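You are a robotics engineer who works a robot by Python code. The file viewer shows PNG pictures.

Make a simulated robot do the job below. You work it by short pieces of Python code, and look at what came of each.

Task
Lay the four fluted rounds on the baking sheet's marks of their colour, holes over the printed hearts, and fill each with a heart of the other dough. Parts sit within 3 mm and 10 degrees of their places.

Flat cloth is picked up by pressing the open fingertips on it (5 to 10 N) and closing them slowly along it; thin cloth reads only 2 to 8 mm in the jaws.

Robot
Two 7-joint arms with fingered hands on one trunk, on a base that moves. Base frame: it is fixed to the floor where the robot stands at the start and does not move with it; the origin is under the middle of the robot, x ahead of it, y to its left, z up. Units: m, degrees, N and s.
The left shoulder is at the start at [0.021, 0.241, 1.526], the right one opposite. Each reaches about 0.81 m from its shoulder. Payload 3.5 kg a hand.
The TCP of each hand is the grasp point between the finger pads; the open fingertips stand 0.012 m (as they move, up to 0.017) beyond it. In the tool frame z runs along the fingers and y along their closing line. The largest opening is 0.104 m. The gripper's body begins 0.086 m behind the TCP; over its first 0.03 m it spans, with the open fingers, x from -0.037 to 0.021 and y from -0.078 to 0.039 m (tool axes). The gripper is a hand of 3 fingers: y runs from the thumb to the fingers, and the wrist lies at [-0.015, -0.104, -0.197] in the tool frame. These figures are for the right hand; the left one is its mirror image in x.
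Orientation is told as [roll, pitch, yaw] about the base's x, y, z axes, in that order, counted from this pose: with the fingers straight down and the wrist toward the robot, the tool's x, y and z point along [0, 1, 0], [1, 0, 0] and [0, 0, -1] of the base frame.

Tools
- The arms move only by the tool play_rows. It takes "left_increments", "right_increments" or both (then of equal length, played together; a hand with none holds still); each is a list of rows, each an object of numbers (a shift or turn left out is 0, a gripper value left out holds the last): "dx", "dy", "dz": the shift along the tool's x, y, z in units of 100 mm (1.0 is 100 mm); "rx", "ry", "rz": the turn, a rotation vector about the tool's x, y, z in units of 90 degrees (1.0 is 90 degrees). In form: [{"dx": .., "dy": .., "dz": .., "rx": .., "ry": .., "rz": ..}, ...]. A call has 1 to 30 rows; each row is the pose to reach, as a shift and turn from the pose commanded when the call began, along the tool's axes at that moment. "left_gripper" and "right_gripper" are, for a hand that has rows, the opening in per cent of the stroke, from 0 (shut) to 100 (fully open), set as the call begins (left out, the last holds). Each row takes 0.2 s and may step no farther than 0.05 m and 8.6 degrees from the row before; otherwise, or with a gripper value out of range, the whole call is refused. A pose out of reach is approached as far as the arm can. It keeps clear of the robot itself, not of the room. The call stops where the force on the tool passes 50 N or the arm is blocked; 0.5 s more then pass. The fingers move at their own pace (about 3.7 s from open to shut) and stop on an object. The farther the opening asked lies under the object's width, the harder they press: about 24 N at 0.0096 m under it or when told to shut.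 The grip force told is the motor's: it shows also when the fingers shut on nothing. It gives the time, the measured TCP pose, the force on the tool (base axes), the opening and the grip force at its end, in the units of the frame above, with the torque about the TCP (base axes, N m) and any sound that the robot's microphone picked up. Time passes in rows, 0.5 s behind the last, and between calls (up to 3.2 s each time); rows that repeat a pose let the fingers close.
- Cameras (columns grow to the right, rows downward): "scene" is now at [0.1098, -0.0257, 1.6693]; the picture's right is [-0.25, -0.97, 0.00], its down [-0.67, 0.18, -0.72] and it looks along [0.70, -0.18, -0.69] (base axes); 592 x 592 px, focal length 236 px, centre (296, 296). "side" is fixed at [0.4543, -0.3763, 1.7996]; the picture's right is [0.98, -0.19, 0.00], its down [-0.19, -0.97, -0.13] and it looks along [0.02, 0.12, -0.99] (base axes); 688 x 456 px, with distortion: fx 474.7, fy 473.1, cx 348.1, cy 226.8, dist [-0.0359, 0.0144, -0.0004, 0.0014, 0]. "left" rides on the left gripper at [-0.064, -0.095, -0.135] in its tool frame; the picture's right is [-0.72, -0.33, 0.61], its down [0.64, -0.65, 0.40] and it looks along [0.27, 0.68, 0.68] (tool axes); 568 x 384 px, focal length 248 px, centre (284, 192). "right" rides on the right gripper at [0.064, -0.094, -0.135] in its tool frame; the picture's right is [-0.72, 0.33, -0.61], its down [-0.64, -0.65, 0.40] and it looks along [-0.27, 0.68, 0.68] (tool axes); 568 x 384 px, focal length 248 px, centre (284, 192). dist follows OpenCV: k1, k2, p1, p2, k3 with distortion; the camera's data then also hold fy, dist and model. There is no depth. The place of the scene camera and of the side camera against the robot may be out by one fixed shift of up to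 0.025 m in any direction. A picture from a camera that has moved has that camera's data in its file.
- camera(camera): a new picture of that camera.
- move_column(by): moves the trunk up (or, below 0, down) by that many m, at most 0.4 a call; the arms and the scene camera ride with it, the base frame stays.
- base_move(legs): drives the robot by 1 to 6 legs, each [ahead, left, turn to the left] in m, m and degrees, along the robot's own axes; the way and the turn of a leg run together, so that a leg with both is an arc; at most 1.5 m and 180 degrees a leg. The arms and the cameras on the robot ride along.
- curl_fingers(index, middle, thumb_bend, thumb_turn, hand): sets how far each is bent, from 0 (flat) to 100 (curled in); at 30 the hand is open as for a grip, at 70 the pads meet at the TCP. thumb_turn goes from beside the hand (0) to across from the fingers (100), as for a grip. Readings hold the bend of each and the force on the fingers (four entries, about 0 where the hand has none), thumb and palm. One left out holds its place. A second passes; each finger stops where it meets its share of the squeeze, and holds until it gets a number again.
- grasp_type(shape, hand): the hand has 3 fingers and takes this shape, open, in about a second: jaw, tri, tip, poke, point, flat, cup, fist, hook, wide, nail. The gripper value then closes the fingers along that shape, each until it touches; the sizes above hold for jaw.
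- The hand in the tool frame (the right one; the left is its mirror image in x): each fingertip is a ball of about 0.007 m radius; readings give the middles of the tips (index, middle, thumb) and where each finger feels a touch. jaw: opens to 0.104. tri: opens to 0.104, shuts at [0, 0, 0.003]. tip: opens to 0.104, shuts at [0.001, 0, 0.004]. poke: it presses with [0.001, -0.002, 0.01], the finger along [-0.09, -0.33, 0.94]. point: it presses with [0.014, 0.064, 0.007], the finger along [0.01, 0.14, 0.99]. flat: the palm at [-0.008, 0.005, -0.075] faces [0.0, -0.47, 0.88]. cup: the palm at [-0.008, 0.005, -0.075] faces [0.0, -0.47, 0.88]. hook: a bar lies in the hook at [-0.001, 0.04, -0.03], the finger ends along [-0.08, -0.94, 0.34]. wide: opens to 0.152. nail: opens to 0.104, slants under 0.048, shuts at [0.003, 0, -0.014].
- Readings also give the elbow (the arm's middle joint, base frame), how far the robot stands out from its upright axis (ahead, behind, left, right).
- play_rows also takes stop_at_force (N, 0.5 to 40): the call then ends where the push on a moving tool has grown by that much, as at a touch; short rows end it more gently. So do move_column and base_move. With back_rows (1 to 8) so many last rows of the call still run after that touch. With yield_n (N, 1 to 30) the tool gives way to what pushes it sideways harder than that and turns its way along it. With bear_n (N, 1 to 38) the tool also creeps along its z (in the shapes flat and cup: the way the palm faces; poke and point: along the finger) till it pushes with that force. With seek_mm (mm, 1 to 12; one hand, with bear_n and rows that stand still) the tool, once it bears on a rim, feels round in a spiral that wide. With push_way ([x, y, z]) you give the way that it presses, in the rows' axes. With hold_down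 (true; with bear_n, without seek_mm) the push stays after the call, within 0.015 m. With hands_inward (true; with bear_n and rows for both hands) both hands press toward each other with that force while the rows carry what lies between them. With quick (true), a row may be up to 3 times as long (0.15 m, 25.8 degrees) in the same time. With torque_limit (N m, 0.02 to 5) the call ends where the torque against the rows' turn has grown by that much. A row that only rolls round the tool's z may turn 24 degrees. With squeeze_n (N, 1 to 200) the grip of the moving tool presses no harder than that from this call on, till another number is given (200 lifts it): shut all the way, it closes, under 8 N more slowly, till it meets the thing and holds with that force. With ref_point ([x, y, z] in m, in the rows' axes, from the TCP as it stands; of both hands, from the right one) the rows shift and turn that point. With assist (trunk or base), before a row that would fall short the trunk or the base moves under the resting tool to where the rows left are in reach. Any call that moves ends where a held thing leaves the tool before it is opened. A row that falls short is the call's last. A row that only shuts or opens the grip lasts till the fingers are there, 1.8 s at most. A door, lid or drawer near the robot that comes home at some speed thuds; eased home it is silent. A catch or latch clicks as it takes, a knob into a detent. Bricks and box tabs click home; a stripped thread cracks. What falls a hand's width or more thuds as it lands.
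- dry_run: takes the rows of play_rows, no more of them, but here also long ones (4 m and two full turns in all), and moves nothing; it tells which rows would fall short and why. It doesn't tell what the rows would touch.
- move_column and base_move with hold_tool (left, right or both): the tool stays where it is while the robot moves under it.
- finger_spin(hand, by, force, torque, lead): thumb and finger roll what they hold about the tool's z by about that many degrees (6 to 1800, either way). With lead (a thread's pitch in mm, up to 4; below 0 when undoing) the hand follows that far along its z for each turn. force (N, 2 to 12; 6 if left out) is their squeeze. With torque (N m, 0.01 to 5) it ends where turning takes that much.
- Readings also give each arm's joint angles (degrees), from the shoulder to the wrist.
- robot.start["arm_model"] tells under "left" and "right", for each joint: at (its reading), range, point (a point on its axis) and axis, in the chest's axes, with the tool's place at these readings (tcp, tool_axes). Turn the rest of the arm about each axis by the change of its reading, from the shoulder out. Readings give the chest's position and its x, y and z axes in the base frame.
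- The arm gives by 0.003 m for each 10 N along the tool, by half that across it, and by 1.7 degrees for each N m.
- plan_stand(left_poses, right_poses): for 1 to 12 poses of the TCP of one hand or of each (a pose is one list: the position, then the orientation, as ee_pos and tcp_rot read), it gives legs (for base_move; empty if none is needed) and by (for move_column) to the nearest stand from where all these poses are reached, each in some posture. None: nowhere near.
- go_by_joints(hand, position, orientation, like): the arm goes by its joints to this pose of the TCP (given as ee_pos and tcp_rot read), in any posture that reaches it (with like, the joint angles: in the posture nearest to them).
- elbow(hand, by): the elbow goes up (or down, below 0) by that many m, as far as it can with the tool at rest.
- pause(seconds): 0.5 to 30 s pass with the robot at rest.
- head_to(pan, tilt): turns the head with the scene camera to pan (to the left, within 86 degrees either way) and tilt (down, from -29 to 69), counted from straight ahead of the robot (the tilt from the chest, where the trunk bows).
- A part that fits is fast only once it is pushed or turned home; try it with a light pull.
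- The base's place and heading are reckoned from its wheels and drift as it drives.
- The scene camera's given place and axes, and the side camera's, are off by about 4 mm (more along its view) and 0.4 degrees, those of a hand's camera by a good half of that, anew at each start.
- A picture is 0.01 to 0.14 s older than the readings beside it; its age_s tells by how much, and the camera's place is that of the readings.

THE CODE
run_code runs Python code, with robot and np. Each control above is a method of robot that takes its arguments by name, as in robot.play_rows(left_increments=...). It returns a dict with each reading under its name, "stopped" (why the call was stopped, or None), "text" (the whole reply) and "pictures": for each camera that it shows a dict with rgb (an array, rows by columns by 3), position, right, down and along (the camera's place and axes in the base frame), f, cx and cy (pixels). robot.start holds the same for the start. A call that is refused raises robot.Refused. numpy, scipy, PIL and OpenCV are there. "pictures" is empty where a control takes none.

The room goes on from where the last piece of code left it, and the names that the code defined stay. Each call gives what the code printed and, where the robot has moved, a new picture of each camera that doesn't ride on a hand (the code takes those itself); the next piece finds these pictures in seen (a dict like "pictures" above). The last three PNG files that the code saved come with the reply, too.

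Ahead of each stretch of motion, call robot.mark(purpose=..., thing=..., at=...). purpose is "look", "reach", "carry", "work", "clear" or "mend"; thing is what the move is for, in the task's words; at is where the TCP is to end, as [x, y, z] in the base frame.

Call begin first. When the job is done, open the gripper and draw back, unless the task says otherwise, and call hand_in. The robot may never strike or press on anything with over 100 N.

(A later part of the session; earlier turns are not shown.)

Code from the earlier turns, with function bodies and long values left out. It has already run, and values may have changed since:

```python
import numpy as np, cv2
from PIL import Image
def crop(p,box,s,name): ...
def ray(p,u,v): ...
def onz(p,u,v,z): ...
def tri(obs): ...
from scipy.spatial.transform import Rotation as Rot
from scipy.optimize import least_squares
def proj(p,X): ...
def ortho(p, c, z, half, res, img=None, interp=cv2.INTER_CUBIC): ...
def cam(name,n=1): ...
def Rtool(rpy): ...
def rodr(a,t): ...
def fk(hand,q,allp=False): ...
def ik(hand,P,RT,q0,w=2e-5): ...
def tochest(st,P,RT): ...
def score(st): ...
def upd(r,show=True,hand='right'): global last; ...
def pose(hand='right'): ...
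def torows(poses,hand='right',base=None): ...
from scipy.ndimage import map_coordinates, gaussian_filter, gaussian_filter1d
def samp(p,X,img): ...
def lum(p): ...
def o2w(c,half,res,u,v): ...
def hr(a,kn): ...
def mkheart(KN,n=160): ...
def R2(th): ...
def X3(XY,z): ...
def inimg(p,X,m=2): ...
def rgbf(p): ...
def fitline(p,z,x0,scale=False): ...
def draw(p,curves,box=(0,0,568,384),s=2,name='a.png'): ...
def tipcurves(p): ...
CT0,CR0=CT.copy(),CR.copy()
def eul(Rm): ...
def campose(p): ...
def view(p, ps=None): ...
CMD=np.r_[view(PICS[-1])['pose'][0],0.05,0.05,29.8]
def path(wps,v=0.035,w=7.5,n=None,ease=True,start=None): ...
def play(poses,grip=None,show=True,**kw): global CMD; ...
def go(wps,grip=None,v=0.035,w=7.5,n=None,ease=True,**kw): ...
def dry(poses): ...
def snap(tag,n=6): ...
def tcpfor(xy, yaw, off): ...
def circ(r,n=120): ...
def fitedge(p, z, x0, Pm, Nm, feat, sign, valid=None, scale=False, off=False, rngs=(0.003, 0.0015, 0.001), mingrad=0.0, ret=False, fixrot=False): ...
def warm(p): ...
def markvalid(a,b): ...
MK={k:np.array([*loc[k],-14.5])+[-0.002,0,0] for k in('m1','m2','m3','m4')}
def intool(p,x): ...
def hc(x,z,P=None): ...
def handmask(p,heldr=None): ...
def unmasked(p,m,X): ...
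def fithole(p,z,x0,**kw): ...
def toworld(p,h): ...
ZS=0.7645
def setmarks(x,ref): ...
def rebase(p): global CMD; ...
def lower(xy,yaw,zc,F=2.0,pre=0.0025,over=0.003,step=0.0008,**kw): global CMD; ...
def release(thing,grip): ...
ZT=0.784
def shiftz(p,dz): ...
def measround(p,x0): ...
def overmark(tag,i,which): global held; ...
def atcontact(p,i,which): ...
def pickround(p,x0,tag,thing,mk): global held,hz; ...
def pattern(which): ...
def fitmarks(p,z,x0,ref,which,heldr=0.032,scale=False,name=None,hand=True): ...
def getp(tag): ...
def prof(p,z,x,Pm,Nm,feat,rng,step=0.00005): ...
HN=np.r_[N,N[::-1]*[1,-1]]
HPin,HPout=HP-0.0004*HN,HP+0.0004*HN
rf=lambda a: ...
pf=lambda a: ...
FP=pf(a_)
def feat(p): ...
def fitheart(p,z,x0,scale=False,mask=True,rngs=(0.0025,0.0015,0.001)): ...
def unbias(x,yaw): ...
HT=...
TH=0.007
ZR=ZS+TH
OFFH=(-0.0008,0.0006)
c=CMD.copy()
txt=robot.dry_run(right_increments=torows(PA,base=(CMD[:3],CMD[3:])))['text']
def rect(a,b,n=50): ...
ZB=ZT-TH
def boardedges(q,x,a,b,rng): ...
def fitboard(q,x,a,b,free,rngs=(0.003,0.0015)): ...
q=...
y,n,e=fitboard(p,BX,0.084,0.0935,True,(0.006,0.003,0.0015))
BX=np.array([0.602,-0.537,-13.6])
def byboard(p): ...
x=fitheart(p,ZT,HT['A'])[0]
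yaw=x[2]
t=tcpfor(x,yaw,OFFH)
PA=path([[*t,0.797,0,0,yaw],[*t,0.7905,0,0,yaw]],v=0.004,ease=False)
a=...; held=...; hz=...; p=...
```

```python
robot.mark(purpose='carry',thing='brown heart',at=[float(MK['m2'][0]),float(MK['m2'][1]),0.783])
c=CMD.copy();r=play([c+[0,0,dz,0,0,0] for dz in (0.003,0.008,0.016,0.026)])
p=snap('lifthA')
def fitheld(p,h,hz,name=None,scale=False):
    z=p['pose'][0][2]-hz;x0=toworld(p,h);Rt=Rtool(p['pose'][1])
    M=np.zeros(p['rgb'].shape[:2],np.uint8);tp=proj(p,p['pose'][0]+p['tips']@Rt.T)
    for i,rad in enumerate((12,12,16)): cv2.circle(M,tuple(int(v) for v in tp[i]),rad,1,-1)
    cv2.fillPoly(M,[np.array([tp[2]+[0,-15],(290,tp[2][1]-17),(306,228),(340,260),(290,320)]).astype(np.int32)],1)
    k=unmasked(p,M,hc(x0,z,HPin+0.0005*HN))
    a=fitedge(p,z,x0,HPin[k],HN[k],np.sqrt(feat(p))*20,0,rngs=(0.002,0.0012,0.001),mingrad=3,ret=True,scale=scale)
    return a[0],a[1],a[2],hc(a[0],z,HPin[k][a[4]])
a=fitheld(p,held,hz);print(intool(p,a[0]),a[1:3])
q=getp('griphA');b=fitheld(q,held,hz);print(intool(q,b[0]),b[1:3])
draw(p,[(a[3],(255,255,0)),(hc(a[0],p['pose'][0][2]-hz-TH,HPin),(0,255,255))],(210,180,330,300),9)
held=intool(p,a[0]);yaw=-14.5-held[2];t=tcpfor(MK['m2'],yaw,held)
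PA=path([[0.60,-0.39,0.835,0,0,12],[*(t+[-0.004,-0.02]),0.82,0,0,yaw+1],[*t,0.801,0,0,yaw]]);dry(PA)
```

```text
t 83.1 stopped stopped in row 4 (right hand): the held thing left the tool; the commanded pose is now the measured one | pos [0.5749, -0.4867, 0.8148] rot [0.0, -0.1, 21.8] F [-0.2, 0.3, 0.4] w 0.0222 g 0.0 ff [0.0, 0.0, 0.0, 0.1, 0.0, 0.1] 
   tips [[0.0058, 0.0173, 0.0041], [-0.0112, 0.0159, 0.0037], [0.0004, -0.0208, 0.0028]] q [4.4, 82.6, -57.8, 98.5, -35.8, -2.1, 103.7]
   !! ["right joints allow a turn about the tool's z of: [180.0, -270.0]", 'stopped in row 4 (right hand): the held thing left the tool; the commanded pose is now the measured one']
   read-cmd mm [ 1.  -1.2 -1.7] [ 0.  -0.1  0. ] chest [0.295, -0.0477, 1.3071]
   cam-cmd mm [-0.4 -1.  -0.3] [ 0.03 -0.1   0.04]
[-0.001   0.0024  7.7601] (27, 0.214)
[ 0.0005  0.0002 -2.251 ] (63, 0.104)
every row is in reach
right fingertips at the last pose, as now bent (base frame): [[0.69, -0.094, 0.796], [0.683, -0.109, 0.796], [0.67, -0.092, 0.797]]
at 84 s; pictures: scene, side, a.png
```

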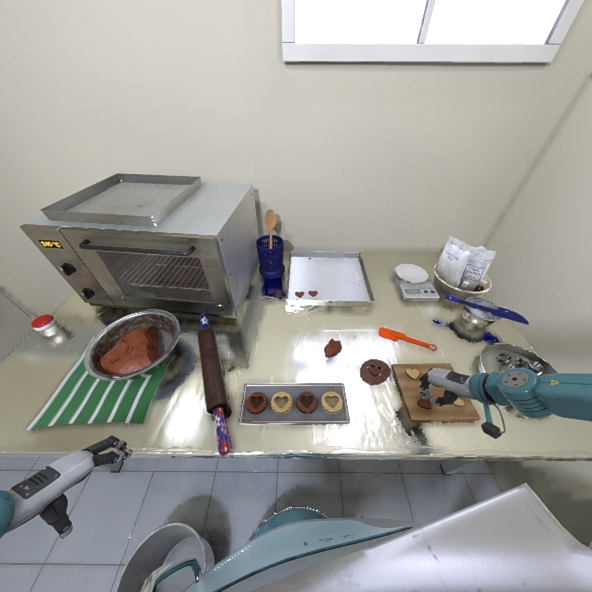

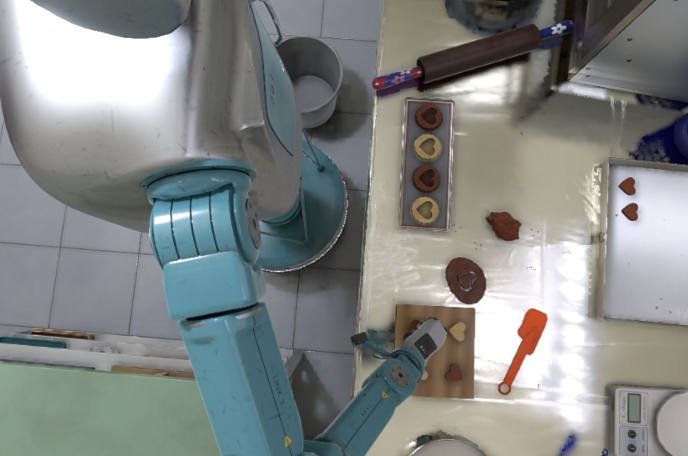

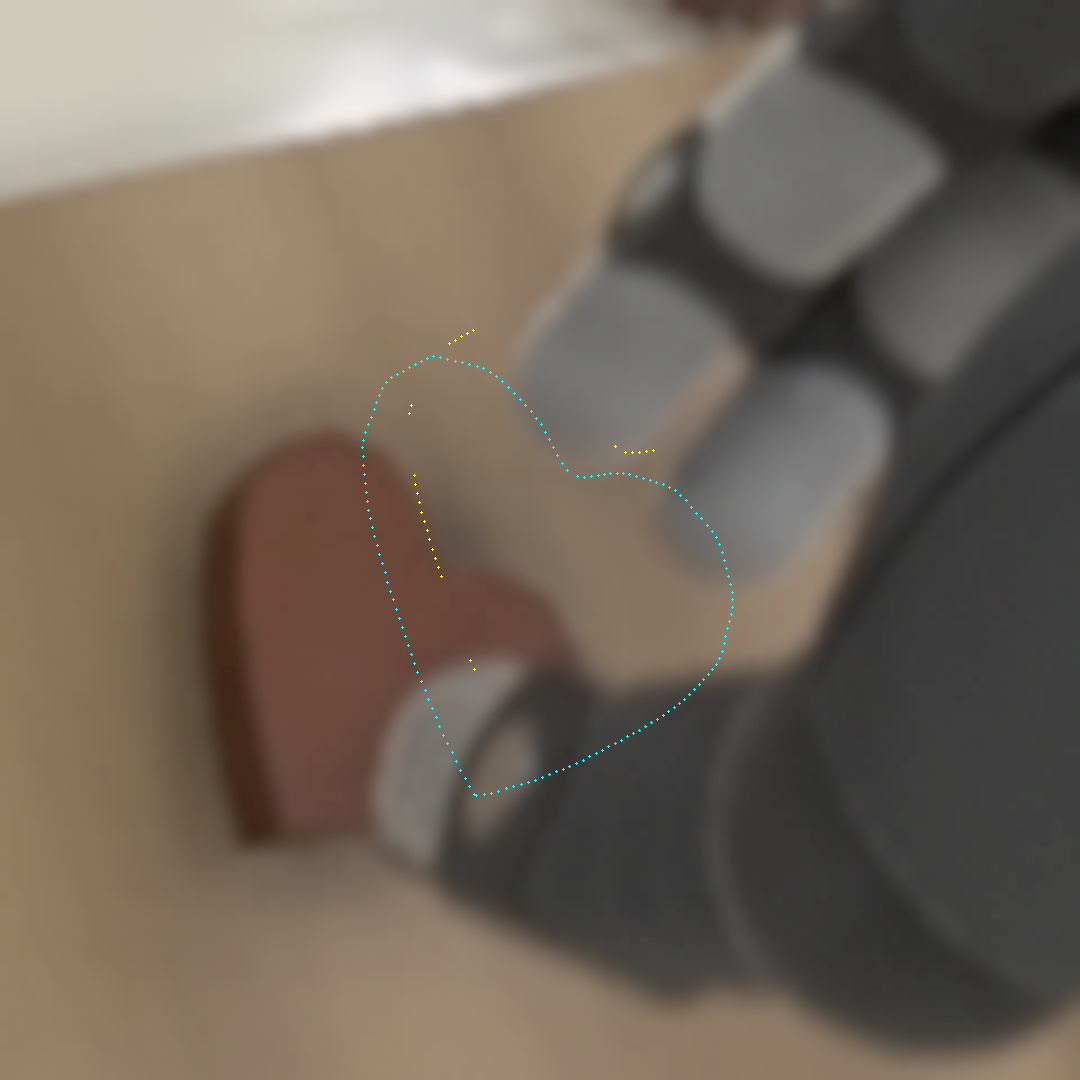

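```python
p=byboard(p);a=fitheart(p,ZT,[0.5743,-0.4869,20.6]);print(a);x=a[0];rebase(p);CMD[3:5]=p['pose'][1][:2]
yaw=x[2];t=tcpfor(x,yaw,OFFH)
robot.mark(purpose='mend',thing='brown heart',at=[*map(float,t),0.7896])
r=play([[*t,z,0,0,yaw] for z in (0.812,0.808,0.804,0.800,0.797,0.794,0.7915,0.7895)],grip=45)
p=byboard(snap('lowhA2'));a=fitheart(p,ZT,x);print(intool(p,a[0]),a[1:],p['pose'][0][2]-ZT)
draw(p,[(hc(a[0],ZT,HPin),(255,255,0))],(210,180,330,300),9)
```

```text
board [  0.6016  -0.5371 -13.6661   0.9975   0.9975] [12 32 32 19] 0.1 dz 0.43
(array([ 0.5729, -0.4863, 18.1919,  1.    , -0.    ]), 115, 0.071)
t 85.8 stopped None | pos [0.5722, -0.4865, 0.7897] rot [0.1, 0.0, 18.3] F [0.1, -0.3, 0.1] w 0.0463 g 0.2 ff [0.0, 0.0, 0.0, 0.0, 0.0, 0.0] 
   tips [[0.006, 0.0303, 0.0042], [-0.0112, 0.0297, 0.0034], [0.0003, -0.0318, 0.0022]] q [2.4, 77.9, -56.6, 94.6, -36.1, -4.2, 103.9]
   !! ["right joints allow a turn about the tool's z of: [190.0, -270.0]"]
   read-cmd mm [ 0.1 -0.7  0.2] [0.1 0.  0.1] chest [0.2949, -0.0478, 1.3071]
   cam-cmd mm [ 0.1 -0.9  1.2] [ 0.05 -0.11  0.23]
   board [  0.6023  -0.5381 -13.645    1.0018   1.0018] [12 32 30 23] 0.1 dz -0.26
[-0.0006  0.0012 -1.3908] (112, 0.115) 0.005950696796016786
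at 86 s; pictures: scene, side, a.png
```

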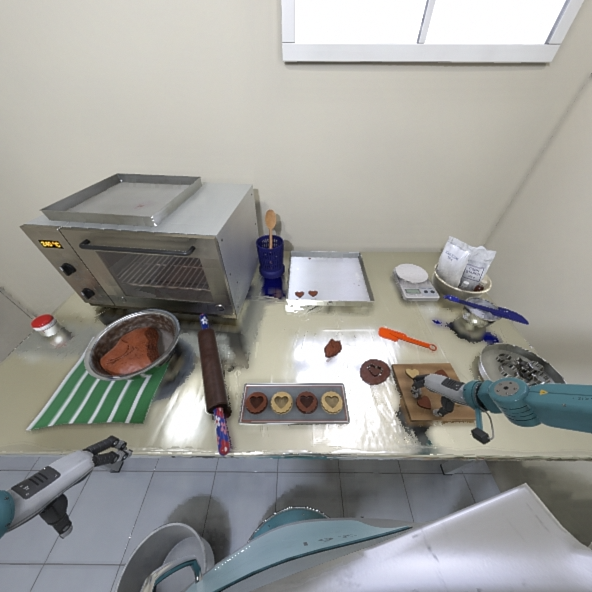

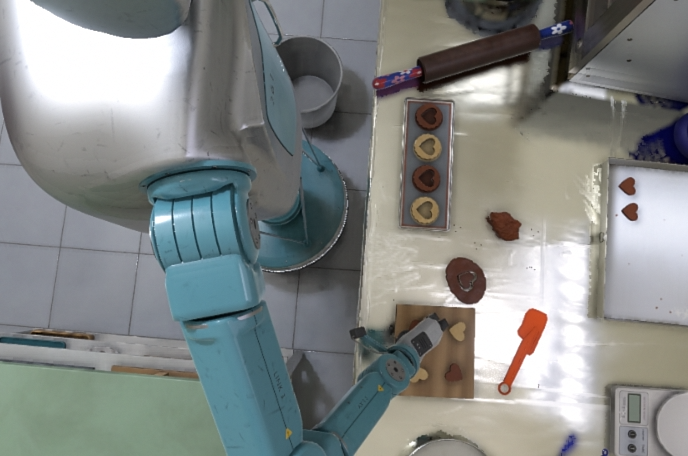

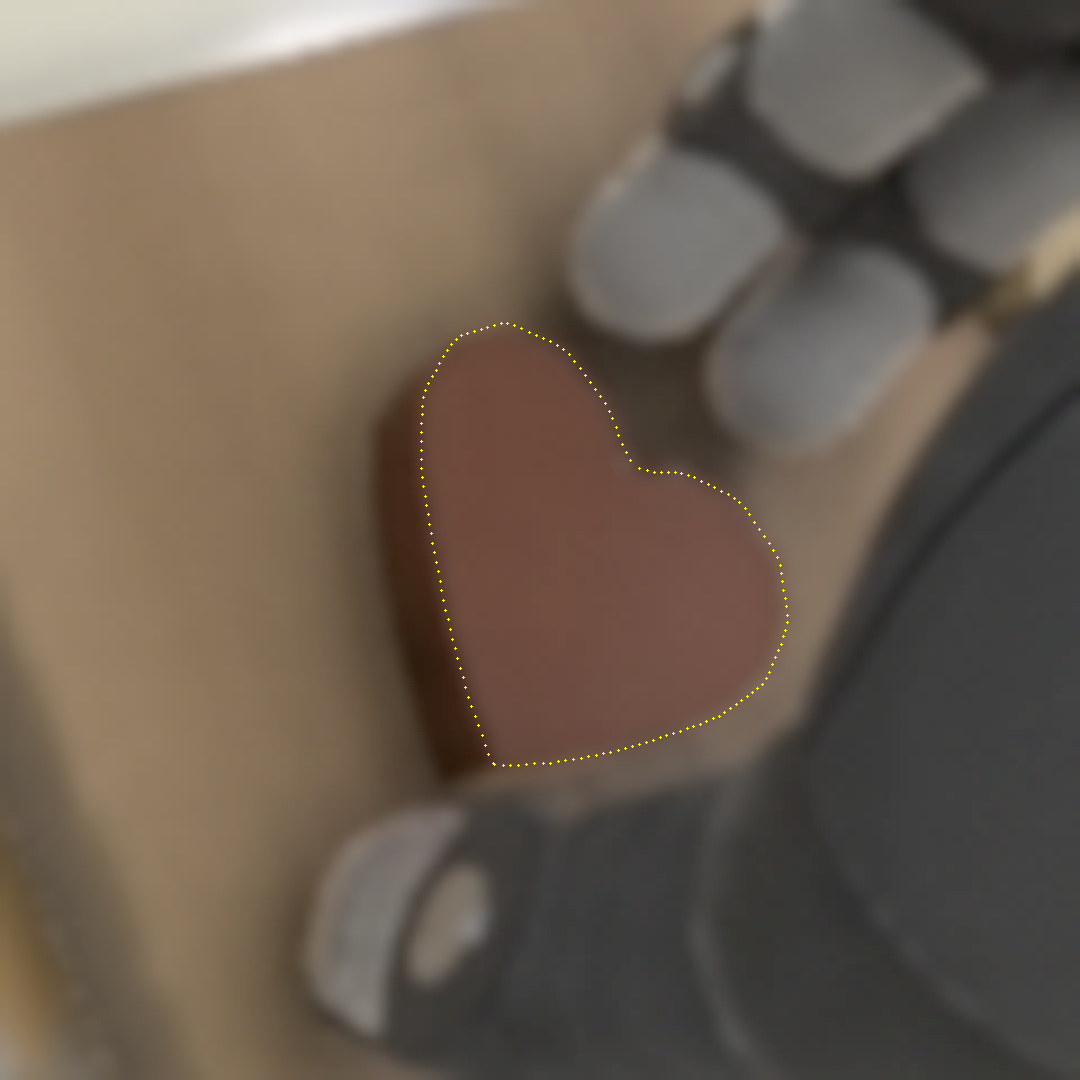

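```python
c=CMD+[0,0,-0.0006,0,0,-0.7]
r=play([c,c,c],grip=0,squeeze_n=3)
p=byboard(snap('griphA2'));hz=p['pose'][0][2]-ZT;a=fitheld(p,intool(p,a[0]),hz);held=intool(p,a[0]);print(held,hz,a[1:3])
draw(p,[(a[3],(255,255,0))],(210,180,330,300),9,'b.png')
if r['right_mean force'][2]<0.6 and r['right_grasp_force']>2.4:
    robot.mark(purpose='carry',thing='brown heart',at=[float(MK['m2'][0]),float(MK['m2'][1]),0.783])
    c=CMD.copy();r=play([c+[0,0,dz,0,0,0] for dz in (0.002,0.006,0.013,0.022)])
    p=snap('lifthA2');a=fitheld(p,held,hz);print(intool(p,a[0]),a[1:3])
    draw(p,[(a[3],(255,255,0)),(hc(a[0],p['pose'][0][2]-hz-TH,HPin),(0,255,255))],(210,180,330,300),9)
```

```text
t 86.8 stopped None | pos [0.5719, -0.4863, 0.7896] rot [0.1, -0.1, 17.7] F [-0.1, -1.0, -0.4] w 0.0305 g 3.2 ff [0.7, 1.0, 0.0, 0.0, 1.7, 0.0] 
   tips [[0.006, 0.0237, 0.0037], [-0.0113, 0.023, 0.0043], [0.0008, -0.0243, 0.0026]] q [2.8, 78.0, -57.3, 94.9, -35.3, -5.0, 103.9]
   !! ['left_mean force: [0.17, 0.15, -0.15]', 'right_mean force: [0.1, -0.15, 0.23]', 'right_touch: [[0.0075, 0.0165, 0.0036], [-0.012, 0.0169, 0.0039], [-0.001, -0.0178, 0.0047]]', "right joints allow a turn about the tool's z of: [190.0, -270.0]"]
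   read-cmd mm [-0.2 -0.5  0.7] [ 0.1 -0.1  0.2] chest [0.2949, -0.0478, 1.3071]
   cam-cmd mm [-1.4 -0.9  1.2] [0.14 0.   0.15]
   board [  0.6014  -0.5378 -13.5677   0.9995   0.9995] [11 32 31 24] 0.1 dz 0.08
[-0.0012  0.001  -2.1107] 0.0059517080676491085 (61, 0.14)
t 88.0 stopped None | pos [0.5721, -0.4854, 0.8103] rot [0.1, -0.1, 17.7] F [-0.7, 0.8, 0.3] w 0.0313 g 2.6 ff [1.5, 1.6, 0.0, 0.0, 3.2, 0.1] 
   tips [[0.0067, 0.0219, 0.0049], [-0.0116, 0.0232, 0.0049], [-0.0004, -0.0226, 0.0038]] q [5.3, 82.0, -60.0, 99.3, -31.9, -6.3, 102.9]
   !! ['right_touch: [[0.0071, 0.018, 0.0048], [-0.0123, 0.0164, 0.0052], [-0.0006, -0.0177, 0.0036]]', "right joints allow a turn about the tool's z of: [170.0, -270.0]"]
   read-cmd mm [ 0.   0.4 -0.6] [ 0.1 -0.1  0.2] chest [0.2949, -0.0478, 1.3071]
   cam-cmd mm [-0.9 -0.9  0.6] [0.15 0.01 0.07]
[-0.0019  0.0017  2.2926] (53, 0.157)
at 88 s; pictures: scene, side, b.png, a.png
```

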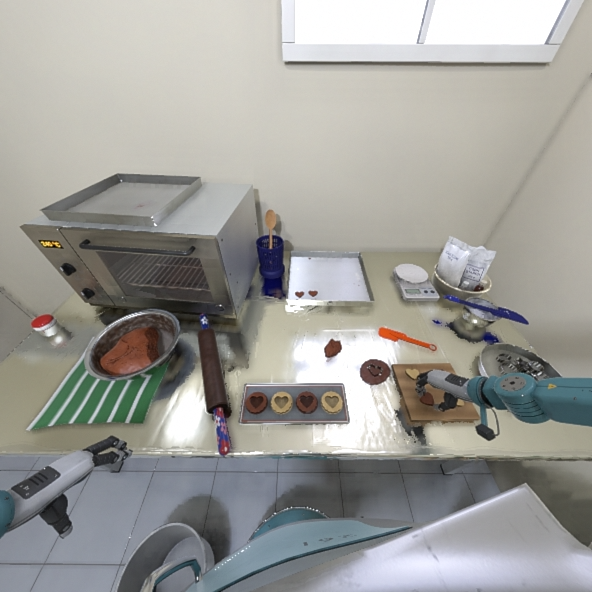

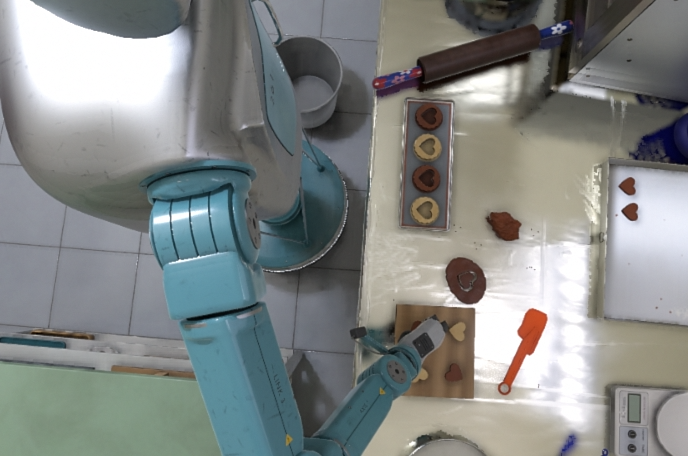

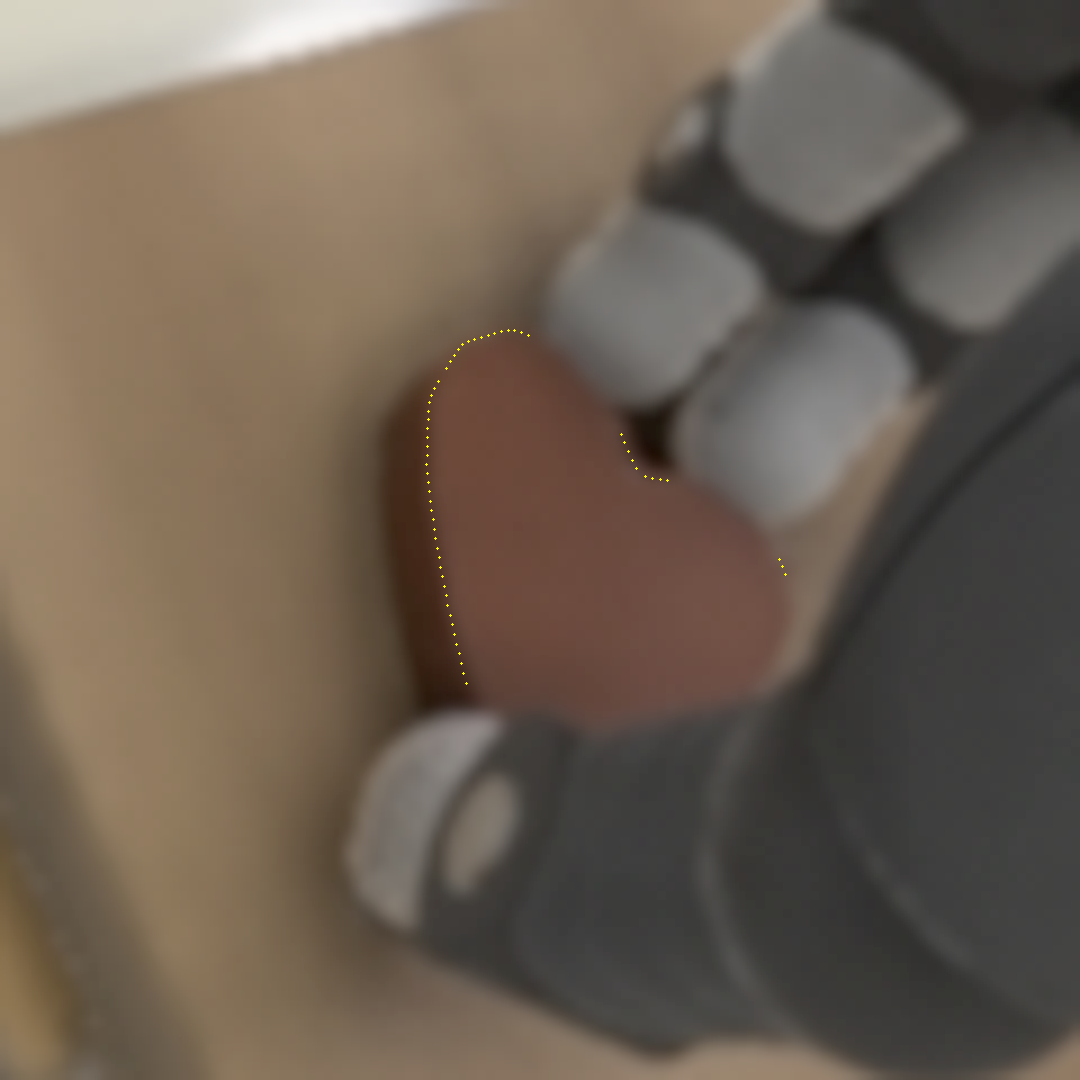

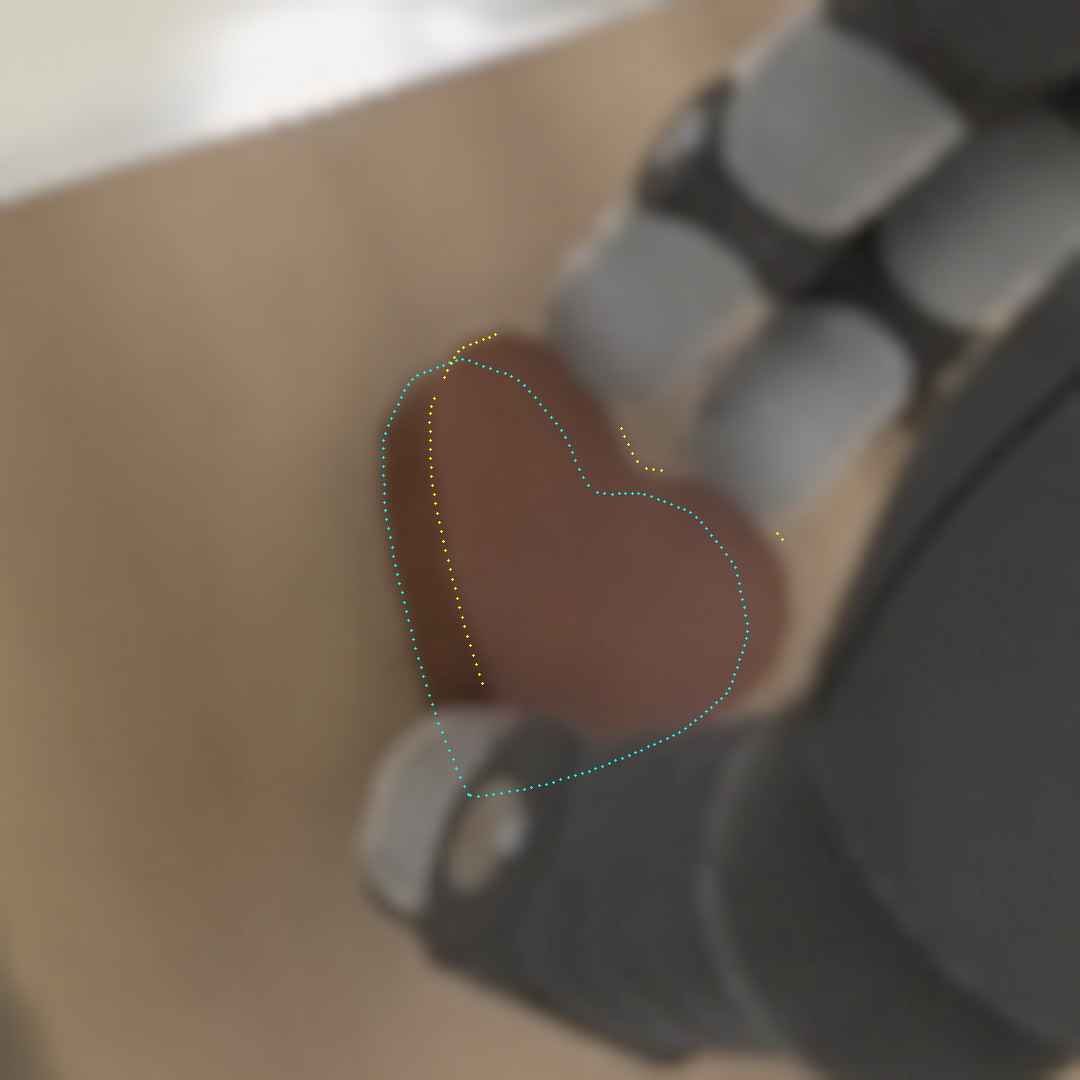

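```python
def T6(y):  # y: x,y,z,yaw,tiltx,tilty (tilts about the part's own axes)
    return Rot.from_euler('z',y[3],degrees=True).as_matrix()@Rot.from_rotvec([y[4],y[5],0],degrees=True).as_matrix(),np.array(y[:3])
def samp2(img,uv): return np.stack([map_coordinates(img[...,i],[uv[...,1]-.5,uv[...,0]-.5],order=3,mode='nearest') for i in range(img.shape[2])],-1)
def findedges(p,X,N,rng,F=None):
    uv=proj(p,X);T=proj(p,X+1e-4*np.cross([0,0,1],N))-uv;T/=np.linalg.norm(T,axis=1)[:,None];n=np.c_[T[:,1],-T[:,0]]
    n*=np.sign(((proj(p,X+1e-4*N)-uv)*n).sum(1))[:,None]
    t=np.arange(-rng-.3,rng+.31,0.05);F=rgbf(p) if F is None else F
    I=samp2(F,uv[:,None]+n[:,None]*t[None,:,None]);G=np.linalg.norm(gaussian_filter1d(I,5,axis=1,order=1,mode='nearest'),axis=2)*20
    j=G.argmax(1);ok=(j>9)&(j<len(t)-10)&(G.max(1)>4);Q=uv+n*t[j][:,None]
    return Q,n,ok,G.max(1),samp2(rgbf(p),Q-2*n),samp2(rgbf(p),Q+2*n)
def sat(c): return (c[:,0]-c[:,2])/(c[:,0]+1)
def thumbmask(p,grow=0):
    M=np.zeros(p['rgb'].shape[:2],np.uint8);tp=proj(p,p['pose'][0]+p['tips']@Rtool(p['pose'][1]).T)
    cv2.circle(M,tuple(int(v) for v in tp[2]),15+grow,1,-1)
    cv2.fillPoly(M,[np.array([tp[2]+[0,-15-grow],(280,tp[2][1]-12-grow),(298,255),(312,226),(340,197),(568,197),(568,384),(490,384),(440,335),(392,270),(360,290),(333,312),(275,315)]).astype(np.int32)],1)
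    return M,tp
def fit6(p,y0,sig,name=None,rngs=(2.0,1.3,1.0)):
    y=np.array(y0,float);M,tp=thumbmask(p)
    for rng in rngs:
        Rm,t=T6(y);Pt=X3(HPin,0.);Pb=X3(HPin,-TH);N=X3(HN,0.)
        vd=Pb@Rm.T+t-p['position'];vd[:,2]=0;vd/=np.linalg.norm(vd,axis=1)[:,None];cs=(vd*(N@Rm.T)).sum(1)
        poly=proj(p,Pt@Rm.T+t).astype(np.float32);vis=(cs<-0.45)&np.array([cv2.pointPolygonTest(poly,tuple(map(float,u)),True)<-2.5 for u in proj(p,Pb@Rm.T+t)])
        top=(cs>0.0)|(cs<-0.45)
        Pm=np.r_[Pt[top],Pb[vis]];Nm=np.r_[N[top],N[vis]];X=Pm@Rm.T+t
        Q,n,ok,G,ci,co=findedges(p,X,Nm@Rm.T,rng)
        nearf=np.linalg.norm(Q[:,None]-tp[None,:2],axis=2).min(1)<11.5
        ok&=unmasked(p,M,X)&~(nearf&(sat(co)<0.17))
        def f(y):
            Rm,t=T6(y);return np.r_[((proj(p,Pm[ok]@Rm.T+t)-Q[ok])*n[ok]).sum(1),0.3*(y-y0)/np.array(sig)]
        s=least_squares(f,y,loss='soft_l1',f_scale=0.2,x_scale=[.001,.001,.001,3,3,3]);y=s.x
    Rm,t=T6(y)
    return y,int(ok.sum()),np.median(abs(s.fun)).round(3),Pm[ok]@Rm.T+t
def held6(p,h,hz,tilt=(0,0),sig=(.01,.01,.0003,20,3,3)):
    x=toworld(p,h);y,n,e,X=fit6(p,np.r_[x[:2],p['pose'][0][2]-hz,x[2],tilt],sig)
    print('   held',(intool(p,y[[0,1,3]])*[1000,1000,1]).round(2),'hz',round(1000*(p['pose'][0][2]-y[2]),2),'tilt',y[4:].round(2),n,e);return y,X
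for tag in ('lowhA2','griphA2','lifthA2'):
    q=getp(tag);y,X=held6(q,[-0.001,0.001,-1.],hz,sig=(.01,.01,.00001,20,.01,.01));y,X=held6(q,[-0.001,0.001,-1.],hz)
draw(q,[(X,(255,255,0))],(210,180,330,300),9)
```

```text
held [-0.38  1.29 -1.17] hz 5.95 tilt [ 0. -0.] 170 0.199
   held [-0.47  0.87  0.85] hz 5.69 tilt [ 1.74 -1.64] 174 0.171
   held [-0.97  1.33 -1.87] hz 5.95 tilt [ 0. -0.] 111 0.246
   held [-0.67 -0.29  1.92] hz 4.27 tilt [ 3.43 -2.9 ] 112 0.16
   held [-1.47  1.34  0.17] hz 5.95 tilt [0. 0.] 110 0.241
   held [-1.19  0.89  1.13] hz 5.11 tilt [1.4  2.41] 119 0.131
at 88 s; pictures: a.png
```

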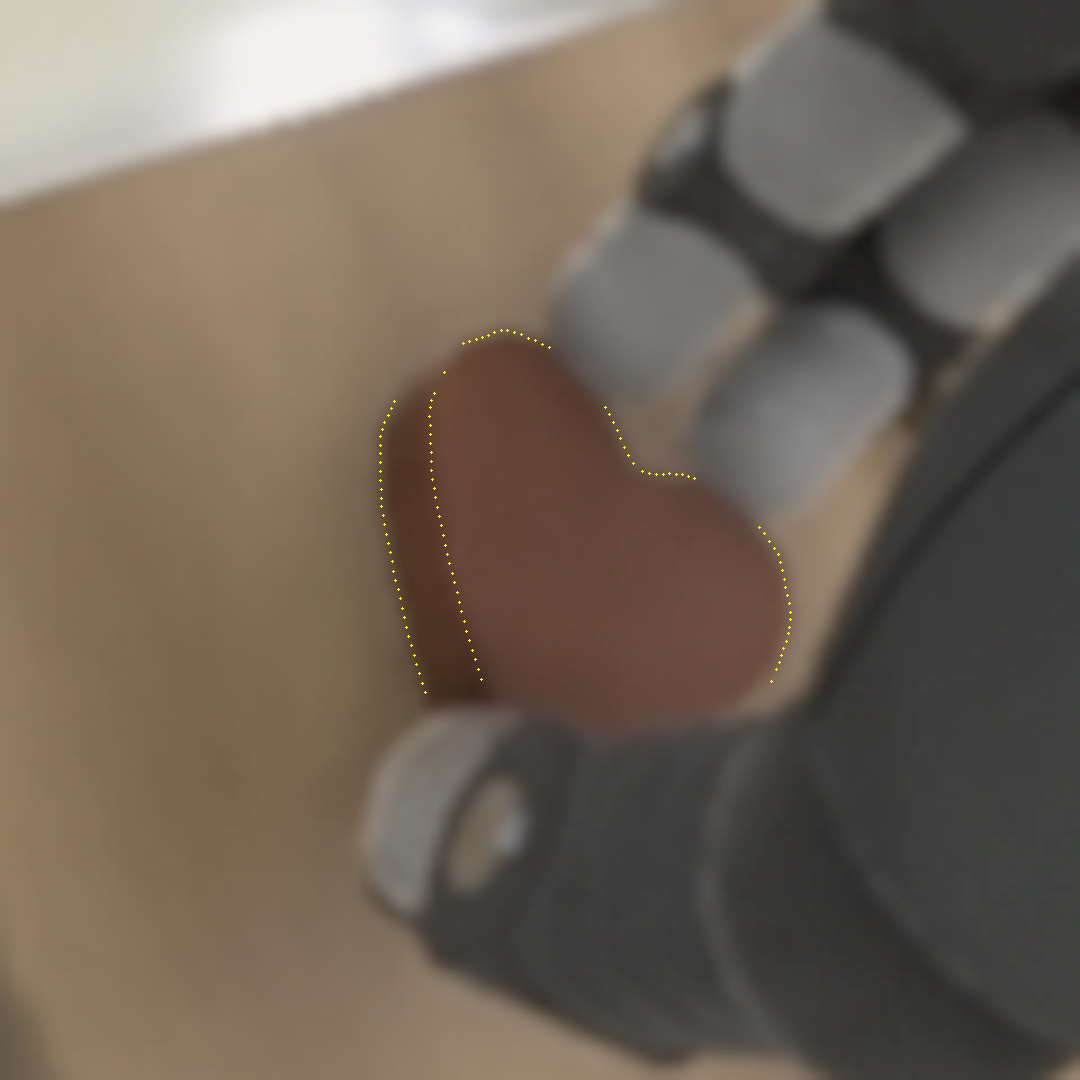

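```python
held=np.array([-0.0014,0.0013,0.3]);yaw=-14.5-held[2];t=tcpfor(MK['m2'],yaw,held)
PA=path([[0.595,-0.41,0.832,0,0,11],[*(t+[-0.004,-0.02]),0.818,0,0,yaw+1],[*t,0.799,0,0,yaw]])
def safeplay(PA,**kw):
    txt=robot.dry_run(right_increments=torows(PA,base=(CMD[:3],CMD[3:])))['text']
    if not txt.startswith('every'): raise RuntimeError(txt)
    return play(PA,**kw)
r=safeplay(PA)
p=snap('hovA');y,X=held6(p,held,hz,sig=(.01,.01,.00001,20,.01,.01));y2,X=held6(p,held,hz)
draw(p,[(X,(255,255,0)),(hc(MK['m2'],ZR,np.r_[HPout,FP]),(0,255,0))],(200,180,330,310),8);draw(p,[],name='b.png')
```

```text
t 91.3 stopped None | pos [0.6814, -0.0957, 0.7975] rot [-0.3, 0.1, -14.5] F [0.5, 0.4, 0.0] w 0.0313 g 3.2 ff [1.5, 1.6, 0.0, 0.0, 3.2, 0.1] 
   tips [[0.0067, 0.0219, 0.0049], [-0.0116, 0.0232, 0.0049], [-0.0004, -0.0226, 0.0038]] q [33.3, 14.6, -76.0, 88.6, -4.6, -81.5, 89.2]
   !! ['right_touch: [[0.0068, 0.0168, 0.0051], [-0.012, 0.017, 0.0056], [-0.0002, -0.0168, 0.0037]]', "right joints allow a turn about the tool's z of: [60.0, -80.0]"]
   read-cmd mm [-0.5  0.1 -1.5] [-0.3  0.1  0.3] chest [0.295, -0.0478, 1.307]
   cam-cmd mm [-1.8  0.3 -0.9] [-0.22  0.16  0.33]
   held [-1.61  1.87  3.34] hz 5.95 tilt [0. 0.] 93 0.321
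   held [-1.46  1.54  1.01] hz 5.85 tilt [0.44 3.64] 98 0.144
at 91 s; pictures: scene, side, a.png, b.png
```

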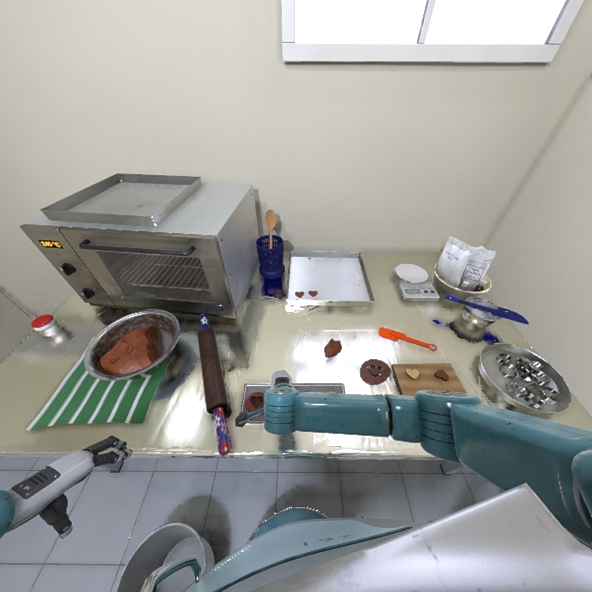

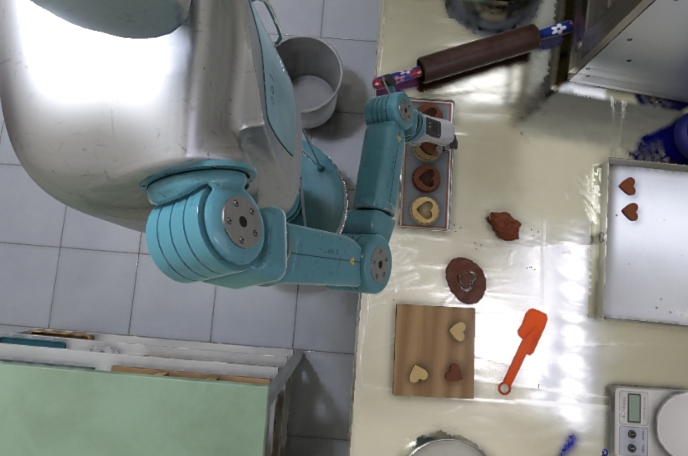

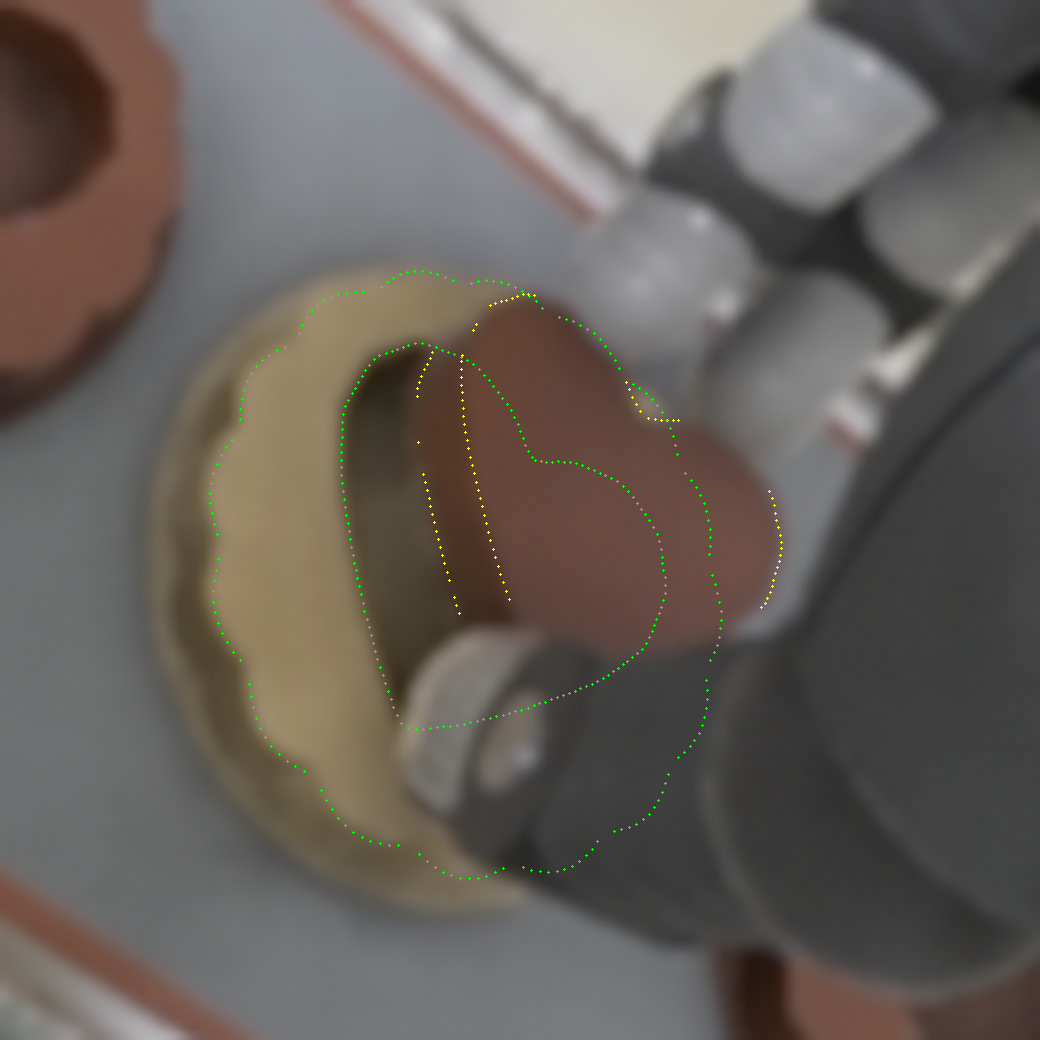

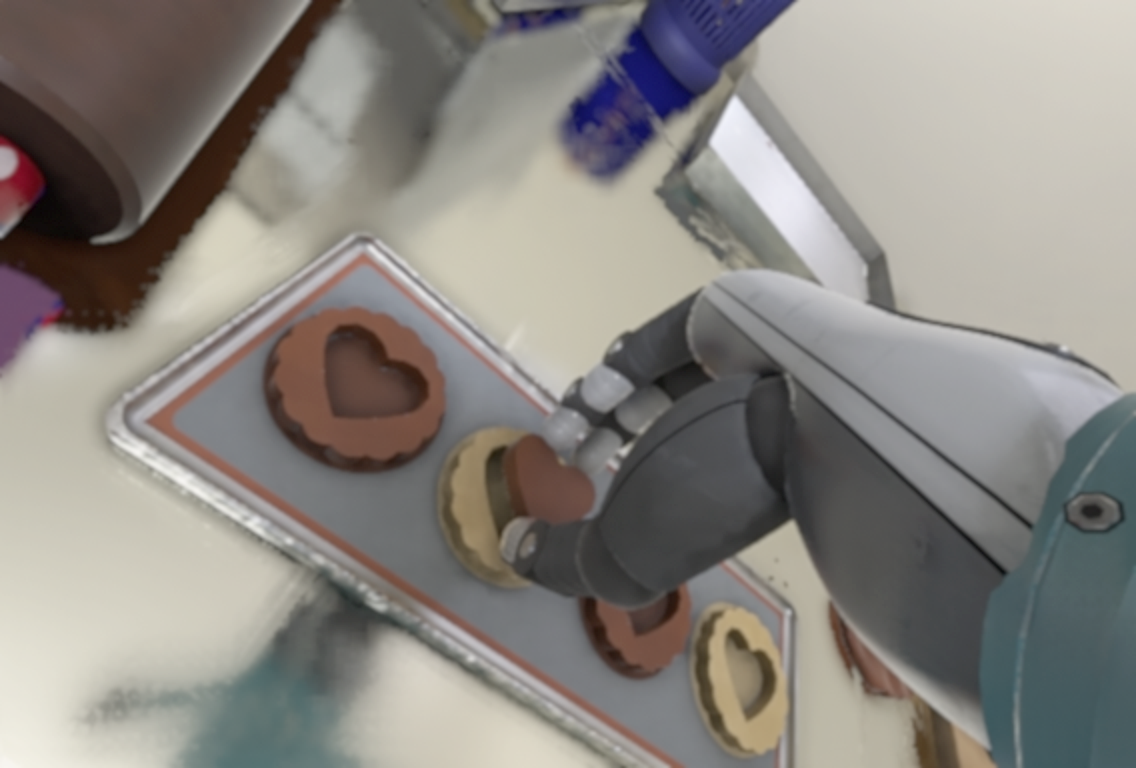

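```python
def fullmask(p,heldr):
    return handmask(p,heldr)
def sheetmodel(d):
    a,b,w,r,pitch=d;P1,N1=rect(a,b,70);P2,N2=rect(a+w,b+w,70);Ps=[P1,P2];Ns=[-N1,N2]
    for i in range(4):
        c=circ(r,90);Ps.append(c[0]+[0,pitch*(1.5-i)]);Ns.append(c[1])
    return np.concatenate(Ps),np.concatenate(Ns)
def sheetobs(q,x,d,rng,heldr,laid):
    P,N=sheetmodel(d);M=handmask(q,heldr)
    for i in laid: cv2.fillPoly(M,[cv2.convexHull(np.r_[proj(q,hc(x,ZR,circ(0.033)[0]+[0,d[4]*(1.5-i)])),proj(q,hc(x,ZS,circ(0.029)[0]+[0,d[4]*(1.5-i)]))].astype(np.int32))],1)
    t,I,X=prof(q,ZS,x,P,N,warm(q),rng,0.0001);G=-gaussian_filter1d(I,3,axis=1,order=1,mode='nearest')*10;j=G.argmax(1)
    ok=unmasked(q,M,X[:,len(t)//2])&(j>3)&(j<len(t)-4)&(G.max(1)>3)&~((abs(P[:,1])>0.133)&(abs(P[:,0])<0.017))
    return proj(q,X[np.arange(len(j)),j]),ok
def backz(q,uv,z):
    D=np.c_[(uv[:,0]-q['cx'])/q['f'],(uv[:,1]-q['cy'])/q['f'],np.ones(len(uv))]@np.array([q['right'],q['down'],q['along']]);s=(z-q['position'][2])/D[:,2]
    return (q['position']+D*s[:,None])[:,:2],s
def adj(q,e): return view(q,(q['pose'][0]+[0,0,e[0]],q['pose'][1]+[e[1],e[2],0]))
def sheetres(q,x,d,uv,ok):
    P,N=sheetmodel(d);Q,s=backz(q,uv[ok],ZS);Rm=R2(x[2]);return ((P[ok]@Rm.T+x[:2]-Q)*(N[ok]@Rm.T)).sum(1)*1000*0.18/s
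SX=np.r_[(MK['m2'][:2]+MK['m3'][:2])/2,-14.5];SD=np.array([0.0445,0.141,0.0035,0.0318,0.072])
cal=[('overm1',[],None),('relm1',[0],0.0114),('overm3',[0],None),('overm3b',[0],None),('relm3',[0,2],0.0116),('overm2',[0,2],None),('relm2',[0,1,2],0.0114),('overm4',[0,1,2],None),('relm4',[0,1,2,3],None),('hovA',[0,1,2,3],None)]
qs=[getp(c[0]) for c in cal];Y=np.array([np.r_[SX,0,0,0] for c in cal]);dR=np.zeros(3)
for rng in (0.004,0.002,0.0015):
    CR=CR0@Rot.from_rotvec(dR,degrees=True).as_matrix()
    obs=[sheetobs(adj(q,y[3:]),y,SD,rng,0.032,c[1]) for q,y,c in zip(qs,Y,cal)]
    def f(v):
        global CR
        CR=CR0@Rot.from_rotvec(v[5:8],degrees=True).as_matrix();out=[v[5:8]*2]
        for q,y,c,o in zip(qs,v[8:].reshape(-1,6),cal,obs):
            out+=[sheetres(adj(q,y[3:]),y,v[:5],*o),[y[3]*300],y[4:]*6]
            if c[2]: out.append([(q['pose'][0][2]+y[3]-ZS-c[2])*4000])
        return np.concatenate(out)
    s=least_squares(f,np.r_[SD,dR,Y.ravel()],loss='soft_l1',f_scale=0.3,x_scale=np.r_[[.001]*5,[.3]*3,[.001,.001,.3,.001,.3,.3]*len(cal)]);SD,dR,Y=s.x[:5],s.x[5:8],s.x[8:].reshape(-1,6)
CR=CR0@Rot.from_rotvec(dR,degrees=True).as_matrix()
print(SD*1000,dR,np.median(abs(s.fun)))
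for q,y,c,o in zip(qs,Y,cal,obs): print(c[0],y,o[1].sum(),'tcp over sheet',round(1000*(q['pose'][0][2]+y[3]-ZS),2))
q=adj(qs[-1],Y[-1,3:]);draw(q,[(hc(Y[-1],ZS,sheetmodel(SD)[0][obs[-1][1]]),(0,255,0))],(50,110,420,384),3)
```

```text
[ 46.0069 139.7814   3.1365  31.5862  71.0061] [ 0.0102 -0.1986  0.0904] 0.16072398807961683
overm1 [  0.6743  -0.1306 -14.5544  -0.0011   0.0213   0.0069] 418 tcp over sheet 36.11
relm1 [  0.6734  -0.1294 -14.4956  -0.0005  -0.0384  -0.0247] 405 tcp over sheet 11.38
overm3 [  0.6757  -0.1325 -14.5078  -0.0014   0.0005   0.0023] 230 tcp over sheet 61.84
overm3b [  0.6769  -0.1323 -14.4067  -0.0008   0.0195  -0.0445] 277 tcp over sheet 26.12
relm3 [  0.6766  -0.1325 -14.4421  -0.0004   0.0226  -0.0338] 257 tcp over sheet 11.59
overm2 [  0.6727  -0.1304 -14.5657  -0.0006   0.1528   0.0332] 444 tcp over sheet 27.47
relm2 [  0.6737  -0.1304 -14.4998   0.0003  -0.0021   0.0269] 386 tcp over sheet 11.49
overm4 [  0.6715  -0.1327 -14.3757  -0.0002  -0.1808   0.0057] 401 tcp over sheet 27.76
relm4 [  0.672   -0.1338 -14.4051  -0.0009  -0.1856  -0.0049] 337 tcp over sheet 12.02
hovA [  0.6731  -0.1299 -14.5939  -0.0007   0.0647   0.0372] 377 tcp over sheet 32.56
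at 91 s; pictures: a.png
```

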